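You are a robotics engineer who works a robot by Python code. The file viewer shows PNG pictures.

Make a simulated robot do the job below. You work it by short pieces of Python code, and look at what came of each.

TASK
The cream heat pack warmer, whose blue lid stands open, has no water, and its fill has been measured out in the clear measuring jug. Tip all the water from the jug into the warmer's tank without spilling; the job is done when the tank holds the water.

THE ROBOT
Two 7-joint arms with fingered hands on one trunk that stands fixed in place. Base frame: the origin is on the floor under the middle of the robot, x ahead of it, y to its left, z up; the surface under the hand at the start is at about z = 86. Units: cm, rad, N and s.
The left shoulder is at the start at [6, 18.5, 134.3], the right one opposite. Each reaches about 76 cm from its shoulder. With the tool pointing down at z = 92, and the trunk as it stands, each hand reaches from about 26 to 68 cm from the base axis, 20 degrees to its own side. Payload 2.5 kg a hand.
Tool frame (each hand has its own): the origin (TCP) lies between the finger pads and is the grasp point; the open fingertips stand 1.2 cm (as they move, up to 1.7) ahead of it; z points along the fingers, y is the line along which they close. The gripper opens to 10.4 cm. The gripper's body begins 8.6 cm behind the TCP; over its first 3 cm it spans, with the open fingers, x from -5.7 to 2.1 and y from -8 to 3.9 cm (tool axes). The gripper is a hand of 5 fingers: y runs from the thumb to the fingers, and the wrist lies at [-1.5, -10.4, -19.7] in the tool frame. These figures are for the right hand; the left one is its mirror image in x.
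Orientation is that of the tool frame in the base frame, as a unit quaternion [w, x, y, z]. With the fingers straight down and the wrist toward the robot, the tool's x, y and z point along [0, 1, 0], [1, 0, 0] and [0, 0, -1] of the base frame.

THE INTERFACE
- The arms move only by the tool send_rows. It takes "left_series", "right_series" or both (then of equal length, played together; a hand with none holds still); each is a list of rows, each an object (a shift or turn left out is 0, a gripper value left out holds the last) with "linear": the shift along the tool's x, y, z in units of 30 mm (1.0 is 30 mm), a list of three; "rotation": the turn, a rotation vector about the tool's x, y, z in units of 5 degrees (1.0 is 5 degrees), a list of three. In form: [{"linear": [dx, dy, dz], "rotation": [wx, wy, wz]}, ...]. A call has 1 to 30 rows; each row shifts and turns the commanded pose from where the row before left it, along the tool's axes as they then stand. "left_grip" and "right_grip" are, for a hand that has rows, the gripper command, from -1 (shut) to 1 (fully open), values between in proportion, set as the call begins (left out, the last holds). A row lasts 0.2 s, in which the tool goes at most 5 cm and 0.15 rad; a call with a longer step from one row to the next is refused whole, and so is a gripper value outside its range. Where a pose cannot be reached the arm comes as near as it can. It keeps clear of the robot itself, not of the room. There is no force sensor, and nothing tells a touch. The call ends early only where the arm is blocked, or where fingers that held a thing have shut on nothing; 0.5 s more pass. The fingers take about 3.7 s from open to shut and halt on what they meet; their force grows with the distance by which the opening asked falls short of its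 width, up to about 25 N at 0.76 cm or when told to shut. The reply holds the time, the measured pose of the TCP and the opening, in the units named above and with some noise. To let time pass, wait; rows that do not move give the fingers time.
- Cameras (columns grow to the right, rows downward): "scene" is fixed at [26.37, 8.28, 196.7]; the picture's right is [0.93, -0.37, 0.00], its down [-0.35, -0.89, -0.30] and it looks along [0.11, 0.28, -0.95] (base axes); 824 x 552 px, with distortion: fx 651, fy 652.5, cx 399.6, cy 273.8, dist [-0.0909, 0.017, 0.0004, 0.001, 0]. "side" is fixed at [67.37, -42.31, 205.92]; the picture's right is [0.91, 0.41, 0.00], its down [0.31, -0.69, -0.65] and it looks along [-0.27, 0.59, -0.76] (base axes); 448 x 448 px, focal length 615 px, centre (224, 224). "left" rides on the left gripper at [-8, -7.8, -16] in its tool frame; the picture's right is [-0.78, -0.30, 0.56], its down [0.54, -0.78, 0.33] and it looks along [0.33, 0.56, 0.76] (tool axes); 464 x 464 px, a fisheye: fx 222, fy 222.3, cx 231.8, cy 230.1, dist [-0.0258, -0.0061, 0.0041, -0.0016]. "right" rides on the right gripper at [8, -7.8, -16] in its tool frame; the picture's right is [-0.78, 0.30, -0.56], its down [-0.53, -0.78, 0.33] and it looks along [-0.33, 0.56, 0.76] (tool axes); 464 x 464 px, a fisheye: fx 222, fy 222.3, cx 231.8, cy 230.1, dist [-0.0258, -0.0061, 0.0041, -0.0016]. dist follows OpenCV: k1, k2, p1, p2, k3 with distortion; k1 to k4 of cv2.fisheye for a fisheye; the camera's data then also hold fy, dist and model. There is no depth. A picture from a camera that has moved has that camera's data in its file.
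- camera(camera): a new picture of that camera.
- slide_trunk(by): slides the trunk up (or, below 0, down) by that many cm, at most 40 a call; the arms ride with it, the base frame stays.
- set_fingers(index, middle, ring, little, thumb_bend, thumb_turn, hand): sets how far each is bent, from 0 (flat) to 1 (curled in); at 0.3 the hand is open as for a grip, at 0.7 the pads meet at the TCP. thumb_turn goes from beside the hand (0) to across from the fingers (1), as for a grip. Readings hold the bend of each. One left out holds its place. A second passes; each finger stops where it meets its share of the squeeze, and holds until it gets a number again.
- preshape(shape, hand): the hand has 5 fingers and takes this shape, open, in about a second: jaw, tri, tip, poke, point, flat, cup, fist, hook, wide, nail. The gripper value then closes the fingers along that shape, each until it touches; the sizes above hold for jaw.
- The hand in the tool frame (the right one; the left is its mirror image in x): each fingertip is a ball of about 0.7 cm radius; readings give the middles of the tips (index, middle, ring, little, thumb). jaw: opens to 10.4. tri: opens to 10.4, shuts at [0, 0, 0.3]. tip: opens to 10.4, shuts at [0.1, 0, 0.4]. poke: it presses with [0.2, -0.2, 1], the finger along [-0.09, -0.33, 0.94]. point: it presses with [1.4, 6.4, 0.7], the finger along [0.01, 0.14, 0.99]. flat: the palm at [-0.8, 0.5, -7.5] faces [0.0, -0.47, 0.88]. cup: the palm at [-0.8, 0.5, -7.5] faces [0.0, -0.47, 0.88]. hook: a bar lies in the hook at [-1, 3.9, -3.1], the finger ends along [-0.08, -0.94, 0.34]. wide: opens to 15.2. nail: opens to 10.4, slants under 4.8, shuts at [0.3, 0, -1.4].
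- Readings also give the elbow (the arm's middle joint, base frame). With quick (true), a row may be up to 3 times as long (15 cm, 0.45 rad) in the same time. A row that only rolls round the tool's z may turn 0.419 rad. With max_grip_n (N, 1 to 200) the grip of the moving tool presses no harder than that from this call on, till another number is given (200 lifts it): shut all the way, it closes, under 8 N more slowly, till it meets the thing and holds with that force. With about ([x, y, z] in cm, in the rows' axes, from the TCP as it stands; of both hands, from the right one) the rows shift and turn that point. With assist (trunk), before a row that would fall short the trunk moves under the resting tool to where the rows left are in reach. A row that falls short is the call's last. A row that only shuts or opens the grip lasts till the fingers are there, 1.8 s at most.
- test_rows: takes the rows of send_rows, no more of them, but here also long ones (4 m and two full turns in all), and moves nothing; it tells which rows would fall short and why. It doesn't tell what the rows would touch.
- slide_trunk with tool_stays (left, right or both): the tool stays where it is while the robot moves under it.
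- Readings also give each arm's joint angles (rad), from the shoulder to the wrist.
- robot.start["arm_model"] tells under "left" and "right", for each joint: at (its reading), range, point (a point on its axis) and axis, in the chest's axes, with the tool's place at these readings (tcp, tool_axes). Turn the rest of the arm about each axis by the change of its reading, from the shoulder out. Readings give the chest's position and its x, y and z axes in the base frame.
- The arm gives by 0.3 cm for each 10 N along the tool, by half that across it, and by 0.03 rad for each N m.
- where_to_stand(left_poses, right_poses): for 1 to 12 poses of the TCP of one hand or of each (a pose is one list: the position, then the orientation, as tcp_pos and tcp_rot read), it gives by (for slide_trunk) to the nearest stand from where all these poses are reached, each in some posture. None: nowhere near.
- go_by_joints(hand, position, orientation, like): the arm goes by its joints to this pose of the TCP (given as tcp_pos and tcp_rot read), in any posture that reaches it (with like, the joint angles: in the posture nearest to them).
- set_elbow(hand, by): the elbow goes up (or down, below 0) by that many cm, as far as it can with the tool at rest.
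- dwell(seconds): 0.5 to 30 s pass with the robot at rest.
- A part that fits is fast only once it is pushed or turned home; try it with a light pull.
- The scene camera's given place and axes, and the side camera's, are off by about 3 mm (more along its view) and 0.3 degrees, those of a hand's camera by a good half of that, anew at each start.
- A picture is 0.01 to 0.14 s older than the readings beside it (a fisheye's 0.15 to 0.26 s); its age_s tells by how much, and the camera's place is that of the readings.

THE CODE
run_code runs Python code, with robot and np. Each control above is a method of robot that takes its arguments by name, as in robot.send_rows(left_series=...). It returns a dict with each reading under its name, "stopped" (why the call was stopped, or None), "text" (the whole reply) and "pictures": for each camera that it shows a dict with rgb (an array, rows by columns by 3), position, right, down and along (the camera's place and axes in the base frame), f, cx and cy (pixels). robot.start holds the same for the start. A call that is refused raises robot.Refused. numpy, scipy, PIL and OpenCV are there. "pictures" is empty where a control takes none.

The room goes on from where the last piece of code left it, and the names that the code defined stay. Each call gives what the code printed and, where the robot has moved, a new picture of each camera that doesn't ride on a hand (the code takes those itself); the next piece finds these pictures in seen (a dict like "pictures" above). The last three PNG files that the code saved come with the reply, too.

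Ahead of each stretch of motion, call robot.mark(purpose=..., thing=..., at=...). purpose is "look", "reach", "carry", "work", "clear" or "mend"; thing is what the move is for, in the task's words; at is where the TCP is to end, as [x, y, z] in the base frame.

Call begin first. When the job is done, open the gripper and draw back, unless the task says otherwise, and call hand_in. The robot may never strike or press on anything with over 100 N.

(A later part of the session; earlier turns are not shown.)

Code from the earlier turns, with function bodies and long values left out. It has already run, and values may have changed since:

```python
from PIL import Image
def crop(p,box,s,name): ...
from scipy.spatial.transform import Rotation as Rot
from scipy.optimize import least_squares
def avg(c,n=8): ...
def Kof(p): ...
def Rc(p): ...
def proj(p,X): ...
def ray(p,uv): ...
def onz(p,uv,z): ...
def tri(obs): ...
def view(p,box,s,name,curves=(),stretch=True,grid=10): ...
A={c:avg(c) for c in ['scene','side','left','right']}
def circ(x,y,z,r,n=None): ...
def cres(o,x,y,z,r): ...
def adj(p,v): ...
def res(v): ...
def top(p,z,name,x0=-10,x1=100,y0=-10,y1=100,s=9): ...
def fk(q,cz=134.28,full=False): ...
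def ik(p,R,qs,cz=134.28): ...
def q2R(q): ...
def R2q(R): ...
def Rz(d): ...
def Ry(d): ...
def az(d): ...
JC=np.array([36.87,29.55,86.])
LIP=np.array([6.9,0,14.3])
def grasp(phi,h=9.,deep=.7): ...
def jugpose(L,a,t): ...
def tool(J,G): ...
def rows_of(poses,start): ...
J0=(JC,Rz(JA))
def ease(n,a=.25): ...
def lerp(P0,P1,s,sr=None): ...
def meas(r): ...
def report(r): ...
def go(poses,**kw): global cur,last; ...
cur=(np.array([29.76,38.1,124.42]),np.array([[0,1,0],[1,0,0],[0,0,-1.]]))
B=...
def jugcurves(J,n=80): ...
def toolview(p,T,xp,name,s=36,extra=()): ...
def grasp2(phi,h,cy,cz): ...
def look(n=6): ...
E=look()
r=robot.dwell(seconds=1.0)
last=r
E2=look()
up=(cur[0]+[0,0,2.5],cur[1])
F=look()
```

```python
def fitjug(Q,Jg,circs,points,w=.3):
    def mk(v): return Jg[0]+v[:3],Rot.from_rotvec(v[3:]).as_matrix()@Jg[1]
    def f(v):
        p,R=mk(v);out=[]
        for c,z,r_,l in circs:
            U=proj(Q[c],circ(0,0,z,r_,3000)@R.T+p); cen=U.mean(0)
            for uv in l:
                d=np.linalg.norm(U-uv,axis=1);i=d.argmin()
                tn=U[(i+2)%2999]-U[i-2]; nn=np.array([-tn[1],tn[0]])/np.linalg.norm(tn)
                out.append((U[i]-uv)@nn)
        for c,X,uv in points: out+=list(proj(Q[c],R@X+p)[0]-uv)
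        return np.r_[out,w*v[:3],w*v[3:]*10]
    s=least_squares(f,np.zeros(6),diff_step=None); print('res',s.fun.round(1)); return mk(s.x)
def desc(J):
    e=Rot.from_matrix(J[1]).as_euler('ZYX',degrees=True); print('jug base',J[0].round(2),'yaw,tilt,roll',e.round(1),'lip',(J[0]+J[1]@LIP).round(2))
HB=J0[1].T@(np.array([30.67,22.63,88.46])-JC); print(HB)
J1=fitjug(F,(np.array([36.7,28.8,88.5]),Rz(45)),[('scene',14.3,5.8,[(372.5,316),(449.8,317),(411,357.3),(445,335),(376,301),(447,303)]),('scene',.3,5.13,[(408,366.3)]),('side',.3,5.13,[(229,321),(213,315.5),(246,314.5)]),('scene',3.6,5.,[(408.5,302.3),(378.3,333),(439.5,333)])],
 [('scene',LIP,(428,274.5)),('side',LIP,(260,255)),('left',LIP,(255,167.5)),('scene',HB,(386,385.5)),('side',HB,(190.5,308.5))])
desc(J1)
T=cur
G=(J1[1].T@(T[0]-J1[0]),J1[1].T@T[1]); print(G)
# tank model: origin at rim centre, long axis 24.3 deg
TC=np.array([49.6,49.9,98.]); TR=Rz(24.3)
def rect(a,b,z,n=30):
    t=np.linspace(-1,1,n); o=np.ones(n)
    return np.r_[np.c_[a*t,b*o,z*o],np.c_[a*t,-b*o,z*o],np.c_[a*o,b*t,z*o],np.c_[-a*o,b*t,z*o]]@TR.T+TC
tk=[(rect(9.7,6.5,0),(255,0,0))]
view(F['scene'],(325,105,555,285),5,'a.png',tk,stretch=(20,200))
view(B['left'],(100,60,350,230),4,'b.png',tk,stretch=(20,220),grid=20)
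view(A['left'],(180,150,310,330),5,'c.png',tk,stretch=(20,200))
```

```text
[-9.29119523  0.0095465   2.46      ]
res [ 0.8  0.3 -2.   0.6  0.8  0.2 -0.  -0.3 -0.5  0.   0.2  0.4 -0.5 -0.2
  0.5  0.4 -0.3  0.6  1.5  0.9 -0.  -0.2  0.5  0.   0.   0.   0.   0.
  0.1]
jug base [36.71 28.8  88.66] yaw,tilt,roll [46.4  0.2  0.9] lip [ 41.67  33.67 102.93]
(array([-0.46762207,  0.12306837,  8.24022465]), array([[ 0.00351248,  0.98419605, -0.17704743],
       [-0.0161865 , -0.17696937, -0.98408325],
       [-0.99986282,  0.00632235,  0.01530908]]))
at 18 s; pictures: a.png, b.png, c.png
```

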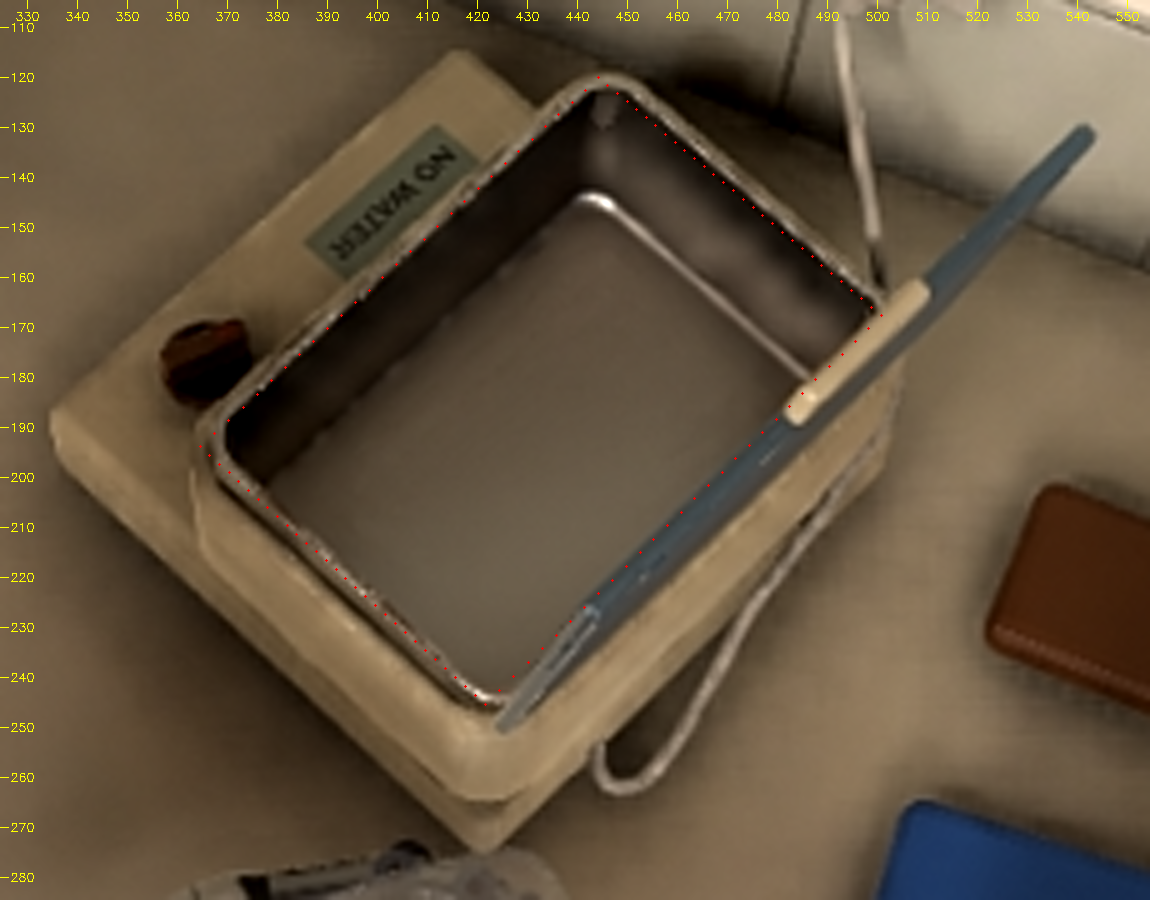

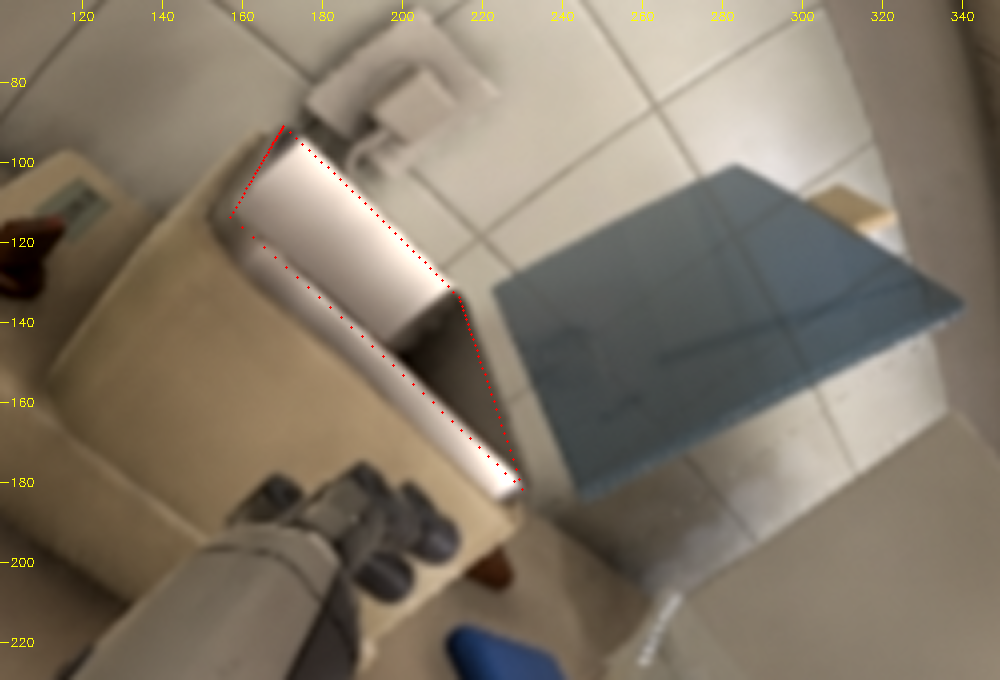

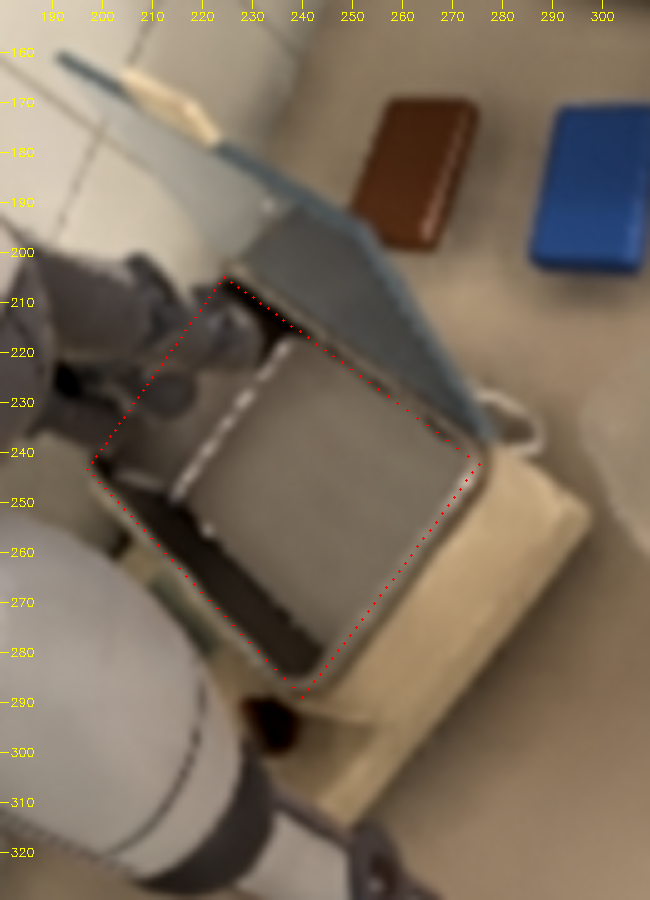

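```python
TC=np.array([49.72,49.93,98.])
JP=np.vstack([circ(0,0,z,5.1+.7*z/14.3,40) for z in np.linspace(0,14.3,15)]+[circ(0,0,0,r_,30) for r_ in (1,2.5,4)]+[[[6.9,y,14.3] for y in (-1,0,1)],[[6.3,y,13] for y in (-1,0,1)],[[-9.9,0,z] for z in range(2,14)]])
def seg(a,b,r_,n=5): return [np.r_[np.array(a)+(np.array(b)-a)*s,r_] for s in np.linspace(0,1,n)]
HP=[]
for xk,tip in zip([-1.3,.9,3,4.9],last['left_fingertips']):
    HP+=seg([xk,2.6,-7.6],[xk,6.6,-4.5],1.1)+seg([xk,6.6,-4.5],[tip[0],7.4,-2.3],1.)+seg([tip[0],7.4,-2.3],tip,.9)+seg([xk,2.6,-7.8],[xk*.8,-5,-12],1.6)
HP+=seg([1.5,-6,-13.8],[1.5,-10.4,-19.7],4.8)+seg([0,-3,-9],[0,-6,-2],1.5)+seg([0,-6,-2],[0,-5.6,0],1)+seg([-8,-7.8,-16],[-3,-7.8,-16],2.2)
HP=np.array(HP)
def boxd(X,c,R,h):
    d=np.abs((X-c)@R)-h; return np.linalg.norm(np.maximum(d,0),axis=1)+np.minimum(d.max(1),0)
l0,l1,l2=np.array([43.47,38.82,98.9]),np.array([44.36,36.18,114.04]),np.array([63.52,44.76,114.12])
e1=(l2-l1)/np.linalg.norm(l2-l1);e3=(l1-l0)/np.linalg.norm(l1-l0);e2=np.cross(e3,e1)
BOX={'body':(TC+[0,0,-6],TR,np.array([10.6,7.6,6.1])),'panel':(TC+TR@[0,10,-8],TR,np.array([10.6,3.5,4])),'lid':((l0+l2)/2,np.c_[e1,e2,e3],np.array([10.6,.4,7.8]))}
def jug_of(T): R=T[1]@G[1].T; return T[0]-R@G[0],R
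def clear(T):
    J=jug_of(T); X=JP@J[1].T+J[0]; H=HP[:,:3]@T[1].T+T[0]
    return {k:(round(float(boxd(X,*b).min()),1),round(float((boxd(H,*b)-HP[:,3]).min()),1)) for k,b in BOX.items()}
print(clear(cur))
for a,u,v in [(43,-4.3,1.2),(45,-4.3,1.5)]:
    L=TC+TR@[u,v,0]; print(a,L)
    q=np.array(last['left_joint angles'])
    for t in [45,55,65,75,85,95,105]:
        for z in np.arange(100,112,.1):
            T=tool(jugpose([L[0],L[1],z],a,t),G); c=clear(T)
            if min(c['body'])>=1.7: break
        q,e=ik(*T,q); print(t,round(z,1),T[0].round(1),c,q.round(2),round(e,2))
    print(robot.test_rows(left_series=rows_of([tool(jugpose([L[0],L[1],z],a,t),G) for t,z in [(45,107),(75,103.5),(95,101.5),(105,101),(110,101)]],cur))['text'])
```

```text
{'body': (6.2, 3.5), 'panel': (17.4, 14.0), 'lid': (4.3, 3.6)}
43 [45.30714868 49.25417219 98.        ]
45 108.2 [ 38.3  42.9 109.1] {'body': (3.9, 1.7), 'panel': (10.4, 7.2), 'lid': (2.0, 5.3)} [-0.23  0.57  0.85  1.35  1.78 -1.32  0.88] 0.0
55 106.3 [ 38.5  43.1 108.9] {'body': (4.3, 1.7), 'panel': (10.9, 7.5), 'lid': (2.0, 5.0)} [-0.24  0.64  0.8   1.32  1.79 -1.35  1.05] 0.0
65 104.4 [ 38.9  43.5 108.5] {'body': (4.4, 1.7), 'panel': (10.7, 7.5), 'lid': (1.9, 4.8)} [-0.23  0.71  0.74  1.26  1.82 -1.38  1.2 ] 0.0
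75 102.9 [ 39.5  44.1 108.4] {'body': (4.4, 1.7), 'panel': (9.9, 7.3), 'lid': (2.0, 4.7)} [-0.19  0.8   0.65  1.17  1.87 -1.42  1.33] 0.0
85 101.6 [ 40.3  44.8 108.4] {'body': (3.5, 1.7), 'panel': (8.8, 7.0), 'lid': (2.0, 4.7)} [-0.11  0.89  0.53  1.03  1.92 -1.48  1.44] 0.0
95 100.6 [ 41.3  45.7 108.5] {'body': (2.5, 1.7), 'panel': (7.9, 6.9), 'lid': (2.1, 4.7)} [ 0.05  0.98  0.35  0.84  1.97 -1.56  1.53] 0.0
105 100.0 [ 42.3  46.7 108.7] {'body': (1.9, 2.0), 'panel': (7.4, 7.0), 'lid': (2.4, 4.9)} [ 0.38  1.02  0.1   0.53  1.94 -1.71  1.57] 0.0
every row is in reach
left fingertips at the last pose, as now bent (base frame): [[41.9, 45.4, 103.1], [41.1, 44.1, 104.0], [39.9, 43.3, 104.7], [37.5, 43.7, 105.2], [43.7, 49.1, 115.2]]
45 [45.18369437 49.52759317 98.        ]
45 108.2 [ 38.4  42.9 109.1] {'body': (3.8, 1.7), 'panel': (10.5, 7.2), 'lid': (1.9, 5.4)} [-0.23  0.54  0.86  1.39  1.75 -1.3   0.91] 0.0
55 106.3 [ 38.6  43.1 108.9] {'body': (4.3, 1.7), 'panel': (10.9, 7.5), 'lid': (1.9, 5.0)} [-0.25  0.61  0.82  1.36  1.76 -1.32  1.08] 0.0
65 104.4 [ 39.   43.5 108.5] {'body': (4.3, 1.7), 'panel': (10.7, 7.5), 'lid': (1.9, 4.8)} [-0.24  0.68  0.76  1.3   1.79 -1.35  1.23] 0.0
75 102.9 [ 39.6  44.1 108.4] {'body': (4.4, 1.7), 'panel': (9.8, 7.3), 'lid': (1.9, 4.8)} [-0.21  0.77  0.68  1.21  1.84 -1.39  1.37] 0.0
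85 101.6 [ 40.4  44.9 108.4] {'body': (3.5, 1.7), 'panel': (8.6, 7.0), 'lid': (2.0, 4.7)} [-0.14  0.87  0.57  1.08  1.9  -1.45  1.48] 0.0
95 100.6 [ 41.3  45.8 108.5] {'body': (2.5, 1.7), 'panel': (7.8, 6.8), 'lid': (2.1, 4.8)} [ 0.    0.96  0.41  0.9   1.96 -1.53  1.57] 0.0
105 100.0 [ 42.3  46.8 108.7] {'body': (1.9, 2.0), 'panel': (7.2, 7.0), 'lid': (2.4, 5.0)} [ 0.28  1.01  0.18  0.62  1.96 -1.66  1.62] 0.0
every row is in reach
left fingertips at the last pose, as now bent (base frame): [[41.9, 45.6, 103.1], [41.2, 44.2, 104.0], [39.9, 43.4, 104.7], [37.6, 43.7, 105.2], [43.6, 49.3, 115.2]]
at 18 s; pictures: scene, side
```

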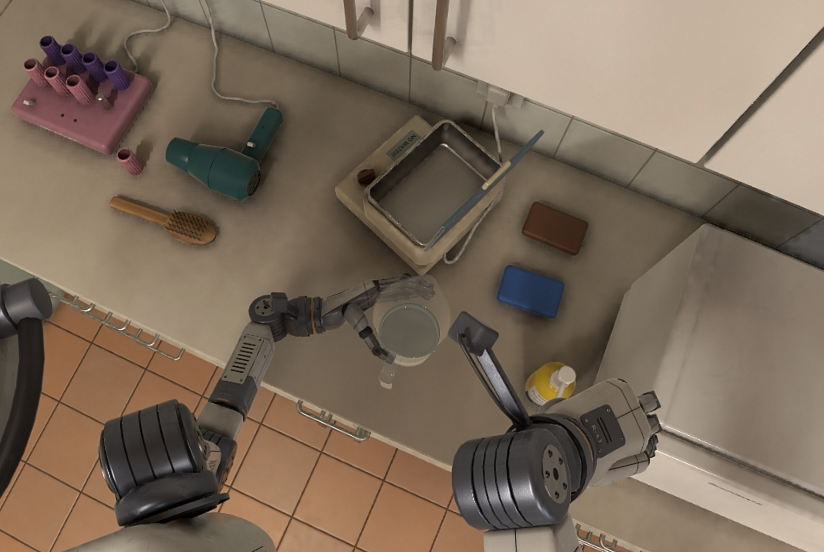

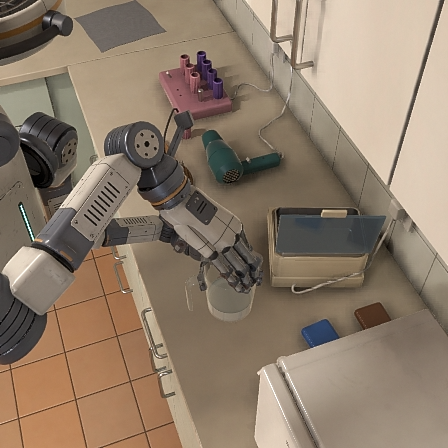

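```python
from scipy.interpolate import PchipInterpolator
LX,LY,PA=45.3,49.35,43
zl=PchipInterpolator([40,45,55,65,75,85,95,105,112],[109.4,108.4,106.5,104.7,103.2,101.9,101.0,100.6,100.6])
def pourpose(t): return tool(jugpose([LX,LY,float(zl(t))],PA,t),G)
def bez(P,s): return (1-s)**3*P[0]+3*(1-s)**2*s*P[1]+3*(1-s)*s*s*P[2]+s**3*P[3]
end=pourpose(46)
Pb=[cur[0],cur[0]+[-1,0.5,8],end[0]+[-4.5,-6.5,.3],end[0]]
path=[(bez(Pb,s),lerp(cur,end,s,s**2)[1]) for s in ease(22,.3)]
cl=[clear(T) for T in path]
for T,c in list(zip(path,cl))[::2]: print(T[0].round(1),c)
mn=min(min(v) for c in cl for v in c.values()); print(mn)
t=robot.test_rows(left_series=rows_of(path,cur))['text']; print(t)
if mn>1.5 and t.startswith('every row'):
    robot.mark(purpose='carry',thing='clear measuring jug',at=[float(v) for v in end[0]])
    go(path)
    H=look(); Jn=jug_of(meas(last))
    view(H['scene'],(320,100,540,310),5,'a.png',jugcurves(Jn),stretch=(10,200),grid=20)
    view(H['left'],(0,0,464,464),2,'b.png',jugcurves(Jn),stretch=False,grid=40)
    view(H['side'],(200,140,400,300),5,'c.png',jugcurves(Jn),stretch=(20,220),grid=20)
```

```text
[36.4 28.5 97. ] {'body': (6.2, 3.5), 'panel': (17.4, 14.0), 'lid': (4.3, 3.5)}
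[36.3 28.6 97.9] {'body': (6.3, 3.5), 'panel': (17.3, 13.9), 'lid': (4.2, 3.4)}
[36.  29.  99.7] {'body': (6.2, 3.3), 'panel': (17.1, 13.7), 'lid': (4.0, 3.1)}
[ 35.7  29.9 102.1] {'body': (5.9, 3.0), 'panel': (16.4, 13.3), 'lid': (3.1, 2.7)}
[ 35.4  31.5 104.3] {'body': (5.5, 2.9), 'panel': (15.5, 12.6), 'lid': (2.2, 2.3)}
[ 35.3  33.5 106.2] {'body': (5.2, 3.2), 'panel': (14.4, 11.7), 'lid': (2.1, 1.9)}
[ 35.5  35.7 107.7] {'body': (5.1, 3.3), 'panel': (13.4, 10.6), 'lid': (1.1, 2.3)}
[ 36.   38.2 108.7] {'body': (4.9, 3.1), 'panel': (12.4, 9.5), 'lid': (1.0, 3.4)}
[ 36.9  40.6 109.2] {'body': (4.6, 2.6), 'panel': (11.5, 8.4), 'lid': (1.6, 4.5)}
[ 37.7  42.1 109.3] {'body': (4.3, 2.1), 'panel': (10.9, 7.7), 'lid': (2.0, 5.0)}
[ 38.2  42.9 109.3] {'body': (4.1, 1.9), 'panel': (10.6, 7.3), 'lid': (2.1, 5.3)}
1.0
every row is in reach
left fingertips at the last pose, as now bent (base frame): [[42.7, 46.2, 104.5], [41.9, 44.9, 103.6], [40.8, 44.2, 102.6], [38.7, 44.9, 101.5], [34.9, 41.0, 113.3]]
at 18 s; pictures: scene, side
```

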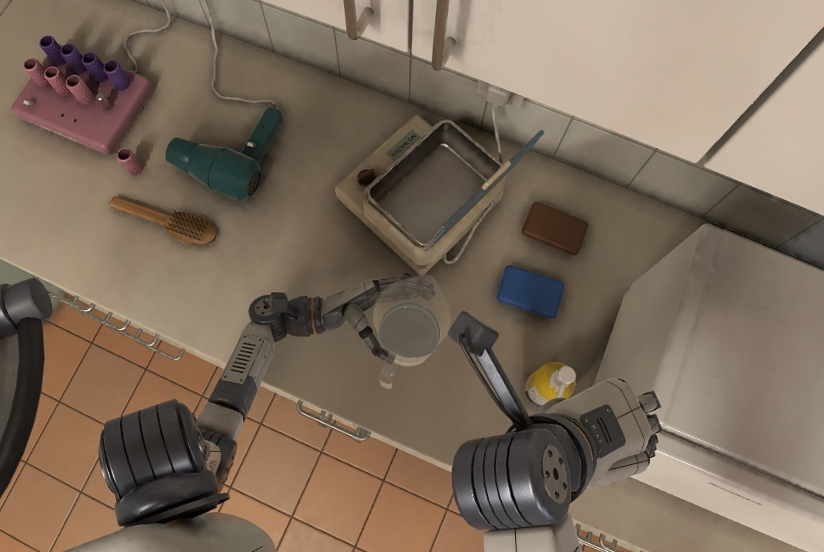

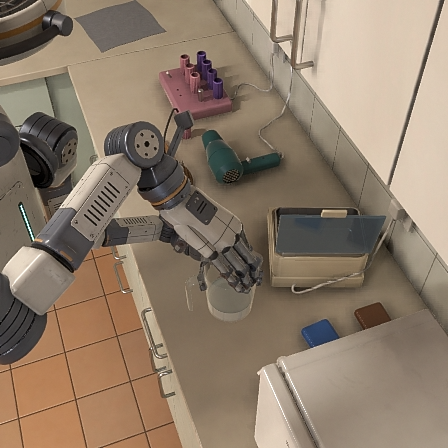

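```python
Pb=[cur[0],cur[0]+[-2.8,1,8],end[0]+[-6.8,-6,.3],end[0]]
path=[(bez(Pb,s),lerp(cur,end,s,s**2)[1]) for s in ease(22,.3)]
cl=[clear(T) for T in path]
mn=min(min(v) for c in cl for v in c.values()); print(mn,[min(c['lid']) for c in cl])
t=robot.test_rows(left_series=rows_of(path,cur))['text']; print(t)
if mn>1.5 and t.startswith('every row'):
    robot.mark(purpose='carry',thing='clear measuring jug',at=[float(v) for v in end[0]])
    go(path)
    H=look(); Jn=jug_of(meas(last))
    view(H['scene'],(320,100,540,310),5,'a.png',jugcurves(Jn),stretch=(10,200),grid=20)
    view(H['left'],(0,0,464,464),2,'b.png',jugcurves(Jn),stretch=False,grid=40)
    view(H['side'],(200,140,400,300),5,'c.png',jugcurves(Jn),stretch=(20,220),grid=20)
```

```text
1.8 [3.5, 3.5, 3.5, 3.5, 3.5, 3.5, 3.6, 3.5, 3.4, 3.3, 3.4, 3.0, 2.6, 2.4, 2.2, 2.2, 2.3, 2.3, 2.2, 2.2, 2.1, 2.1]
every row is in reach
left fingertips at the last pose, as now bent (base frame): [[42.7, 46.3, 104.5], [41.9, 44.9, 103.6], [40.8, 44.3, 102.6], [38.7, 44.9, 101.5], [34.9, 41.0, 113.3]]
stopped None t 23.0
left_tcp_pos [38.33, 43.02, 109.37]
left_tcp_rot [0.492, 0.045, 0.654, -0.573]
left_gripper_width 12.18
left_bend [0.23, 0.25, 0.25, 0.2, 0.38, 0.99]
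left_fingertips [[-0.49, 7.23, -0.61], [1.21, 6.91, -0.23], [2.81, 6.62, -0.38], [4.24, 6.39, -2.39], [0.09, -5.62, 0.04]]
left_joint angles [-0.293, 0.632, 0.791, 1.351, 1.876, -1.255, 0.883]
left_elbow [1.12, 35.76, 113.73]
chest position [0.07, 0.02, 134.15]
err [0.04 0.04 0.07] [-0.21  0.03  0.19]
at 23 s; pictures: scene, side, a.png, b.png, c.png
```

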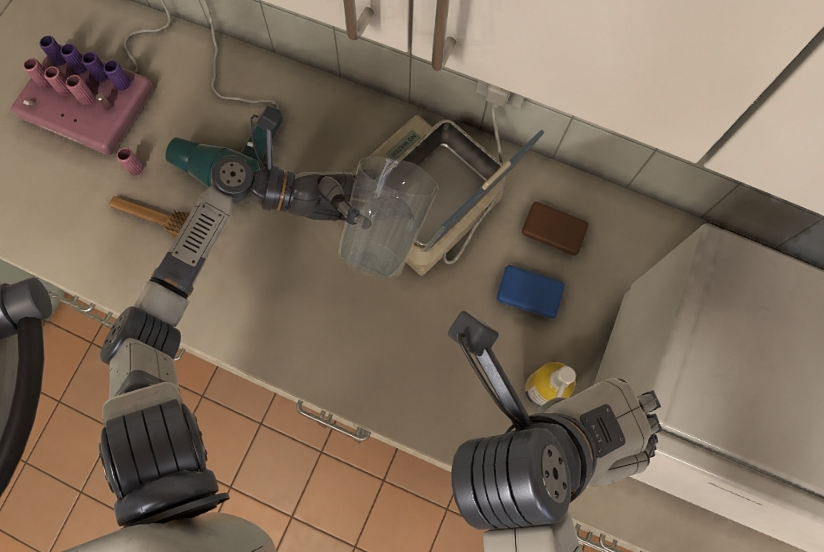

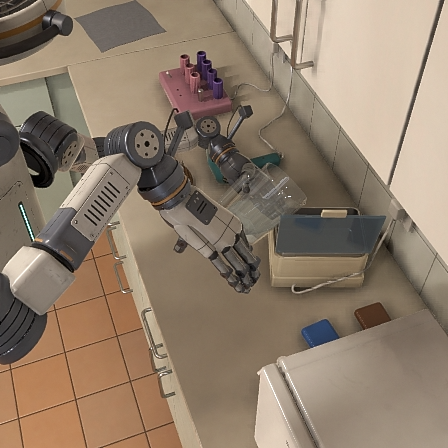

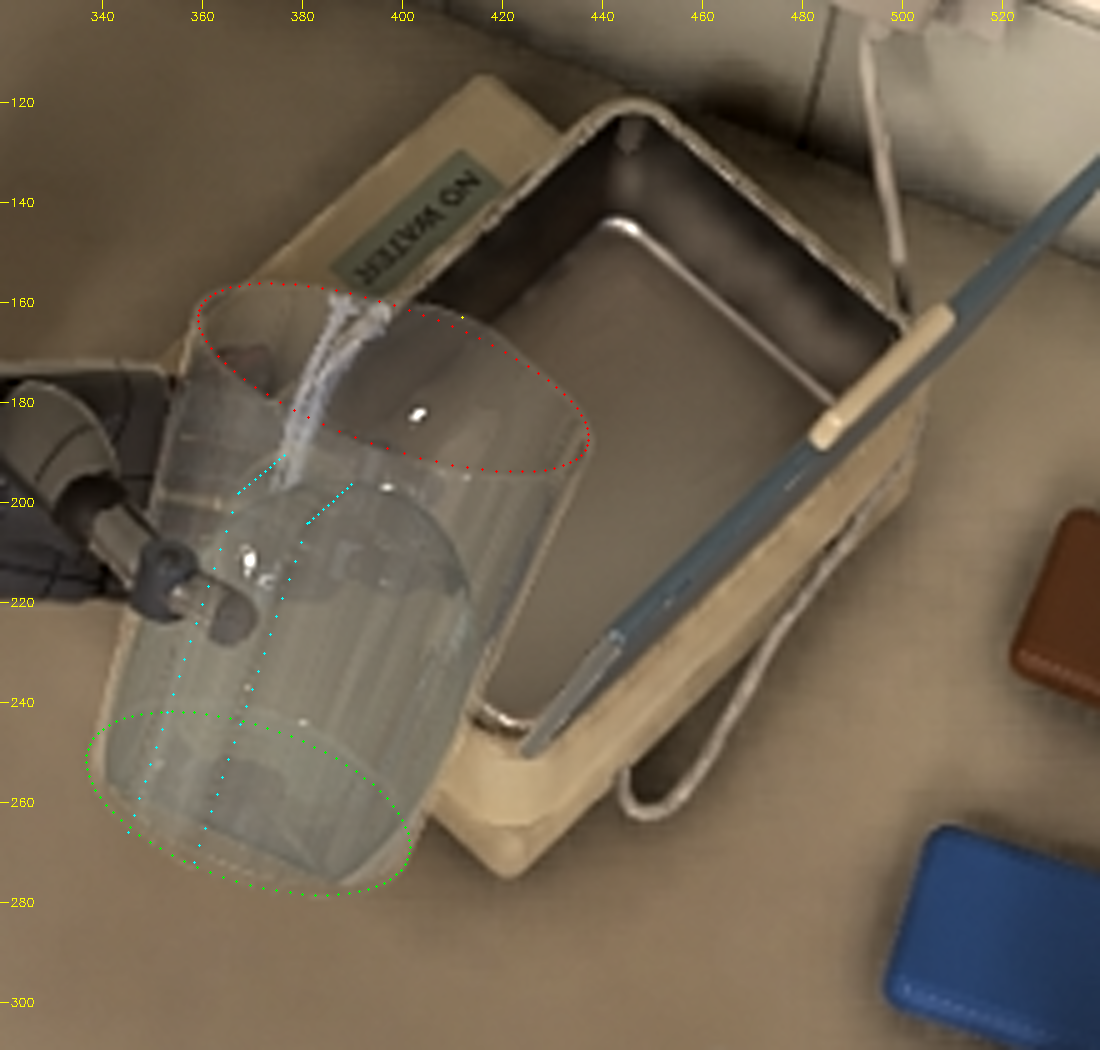

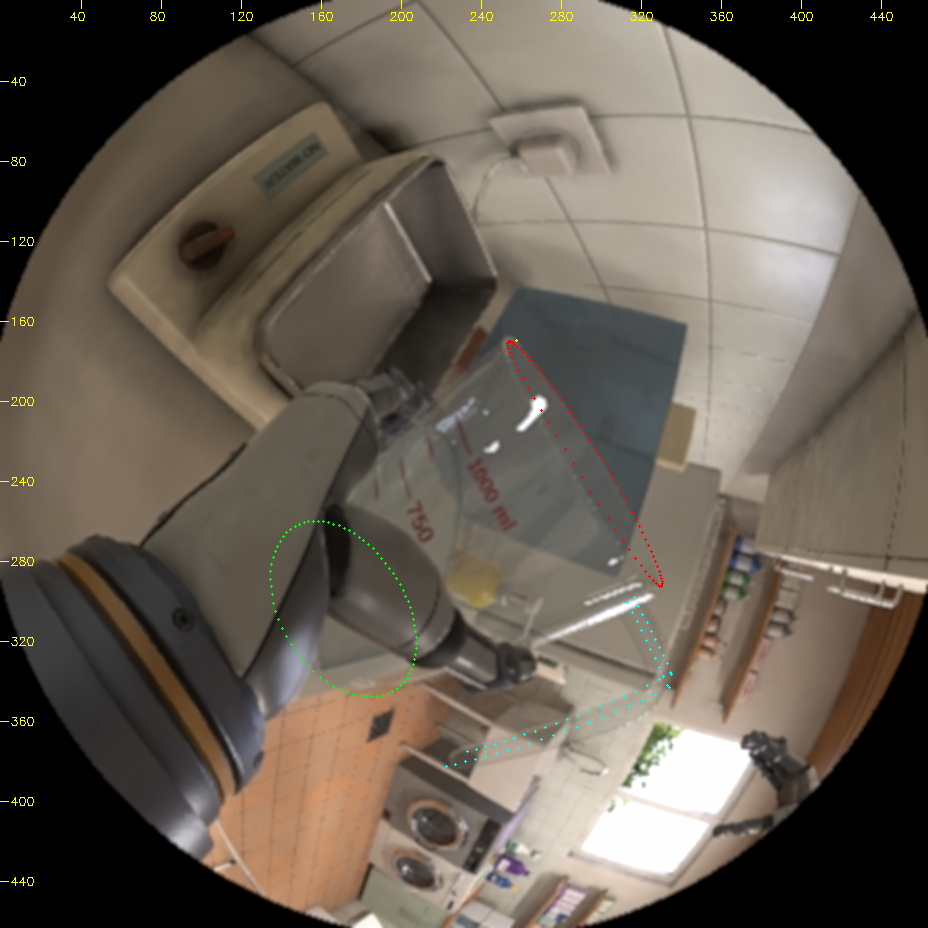

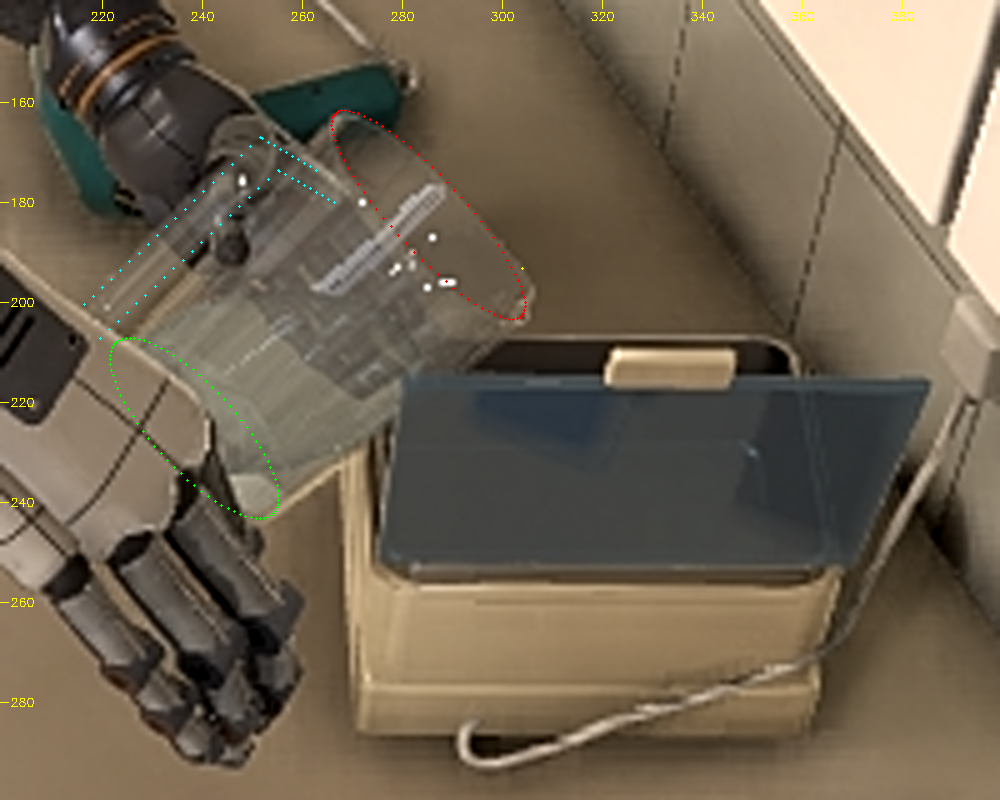

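```python
dt=np.r_[.7,1.6,2.2,2.2,2,1.7,1.4,1.2,np.full(22,.95)]
ts=46+np.cumsum(dt); tcur=ts[-1]; print(tcur)
path=[pourpose(t) for t in ts]
t=robot.test_rows(left_series=rows_of(path[::3]+[pourpose(x) for x in (85,95,104)],cur))['text']; print(t)
if t.startswith('every row'):
    robot.mark(purpose='work',thing="water from the jug into the warmer's tank",at=[float(v) for v in path[-1][0]])
    go(path)
    H=look(2); Jn=jug_of(meas(last))
    view(H['scene'],(320,100,540,310),5,'a.png',jugcurves(Jn),stretch=(10,200),grid=20)
    view(H['left'],(0,0,464,464),2,'b.png',jugcurves(Jn),stretch=False,grid=40)
    view(H['side'],(200,140,400,300),5,'c.png',jugcurves(Jn),stretch=(20,220),grid=20)
```

```text
79.89999999999999
every row is in reach
left fingertips at the last pose, as now bent (base frame): [[41.8, 45.3, 102.2], [40.9, 44.0, 102.9], [39.7, 43.1, 103.5], [37.2, 43.6, 103.8], [42.5, 48.1, 114.7]]
stopped None t 29.3
left_tcp_pos [40.14, 44.51, 108.83]
left_tcp_rot [-0.34, 0.174, -0.617, 0.688]
left_gripper_width 12.15
left_bend [0.24, 0.25, 0.26, 0.24, 0.38, 0.98]
left_fingertips [[-0.58, 7.14, -0.64], [1.07, 6.8, -0.03], [2.84, 6.6, -0.37], [4.27, 6.24, -2.31], [0.03, -5.59, 0.12]]
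left_joint angles [-0.176, 0.864, 0.586, 1.11, 1.923, -1.428, 1.389]
left_elbow [4.89, 39.87, 117.53]
chest position [0.05, -0.0, 134.15]
err [0.23 0.02 0.12] [ 0.01 -0.1  -0.01]
at 31 s; pictures: scene, side, a.png, b.png, c.png
```

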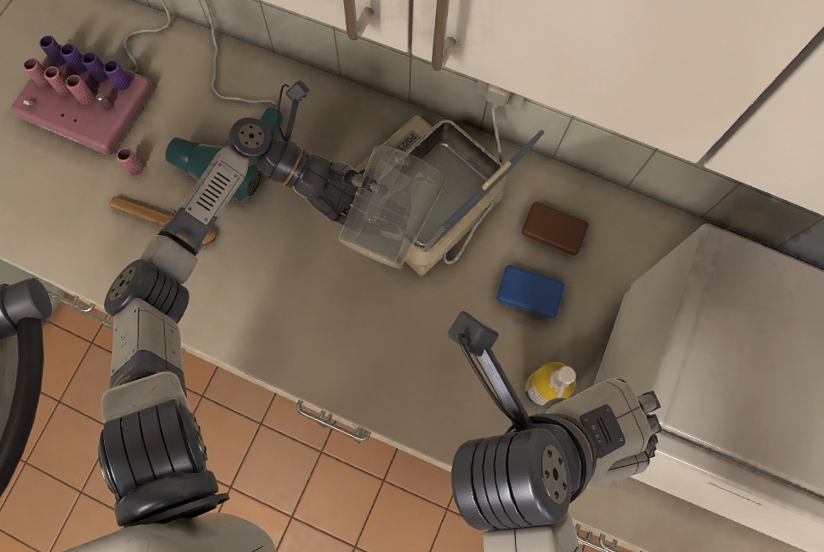

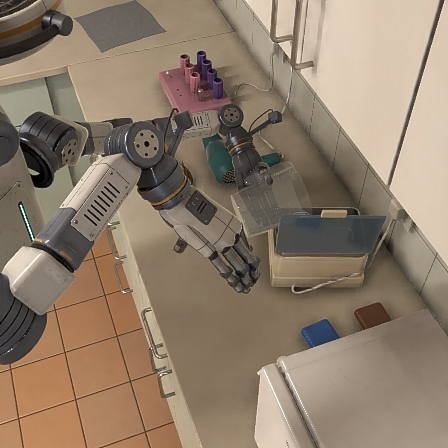

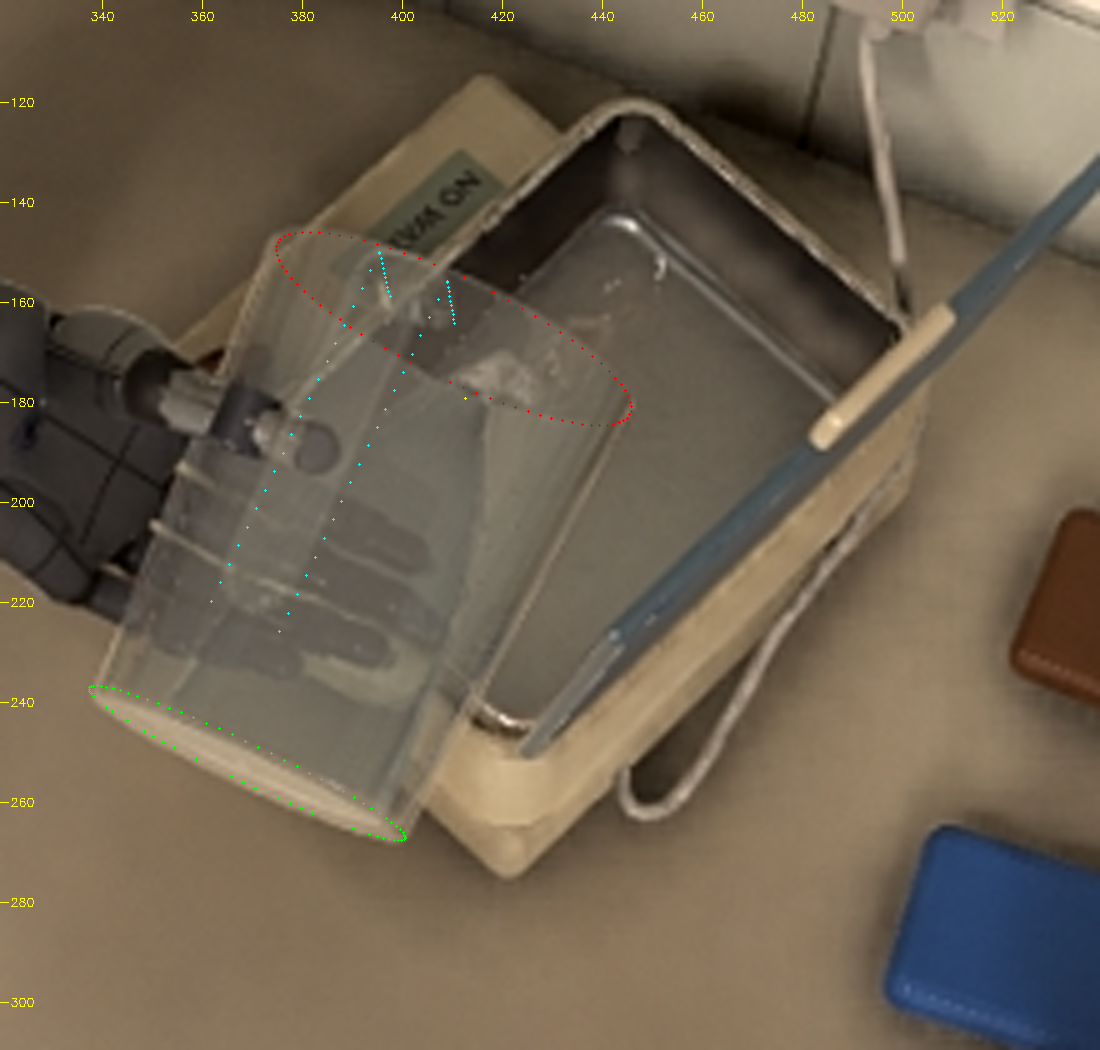

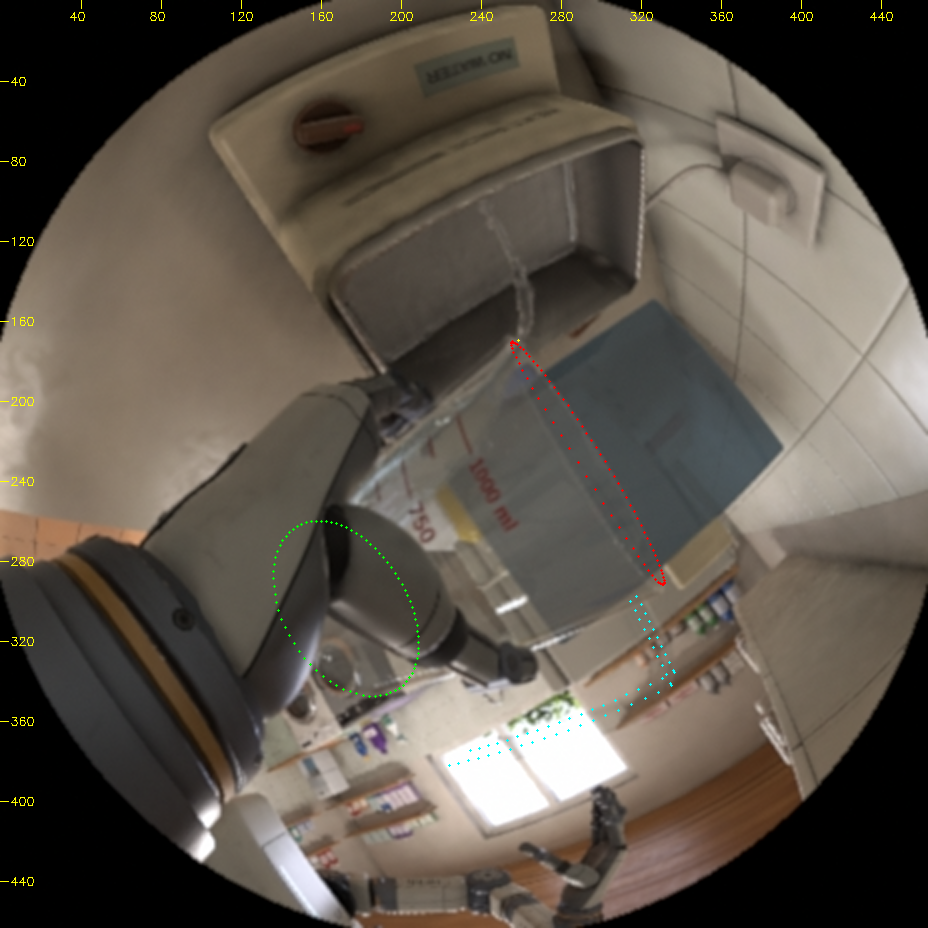

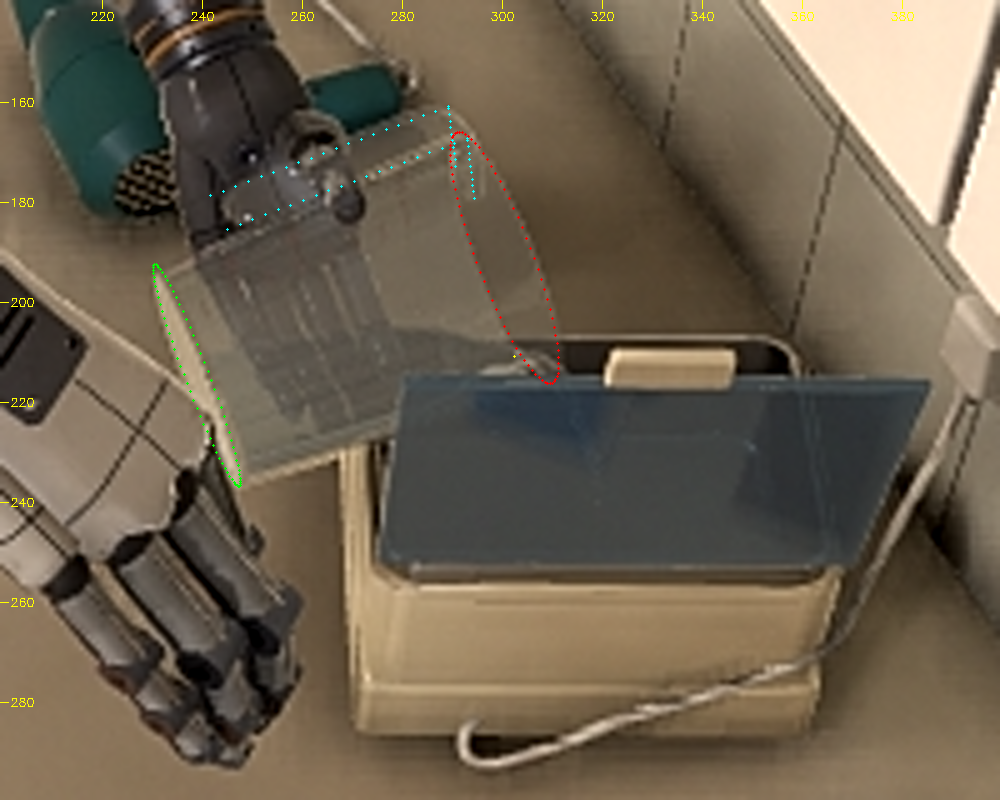

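```python
ts=tcur+(105-tcur)*ease(18,.15); tcur=105
path=[pourpose(t) for t in ts]
robot.mark(purpose='work',thing="water from the jug into the warmer's tank",at=[float(v) for v in path[-1][0]])
go(path)
last=robot.dwell(seconds=2.0)
H=look(4); Jn=jug_of(meas(last))
view(H['scene'],(320,100,540,310),5,'a.png',stretch=(10,200),grid=20)
view(H['left'],(100,30,400,380),3,'b.png',stretch=(10,200),grid=40)
view(H['side'],(200,140,400,300),5,'c.png',jugcurves(Jn),stretch=(20,220),grid=20)
```

```text
stopped None t 34.5
left_tcp_pos [42.44, 46.77, 109.32]
left_tcp_rot [-0.206, 0.33, -0.556, 0.734]
left_gripper_width 12.12
left_bend [0.24, 0.25, 0.25, 0.24, 0.38, 0.98]
left_fingertips [[-0.58, 7.14, -0.64], [1.07, 6.8, -0.03], [2.76, 6.74, -0.28], [4.27, 6.24, -2.31], [0.03, -5.59, 0.12]]
left_joint angles [0.384, 1.005, 0.18, 0.552, 1.864, -1.728, 1.6]
left_elbow [13.1, 41.58, 121.78]
chest position [0.06, -0.01, 134.15]
err [0.11 0.02 0.04] [ 0.15  0.16 -0.16]
at 37 s; pictures: scene, side, a.png, b.png, c.png
```

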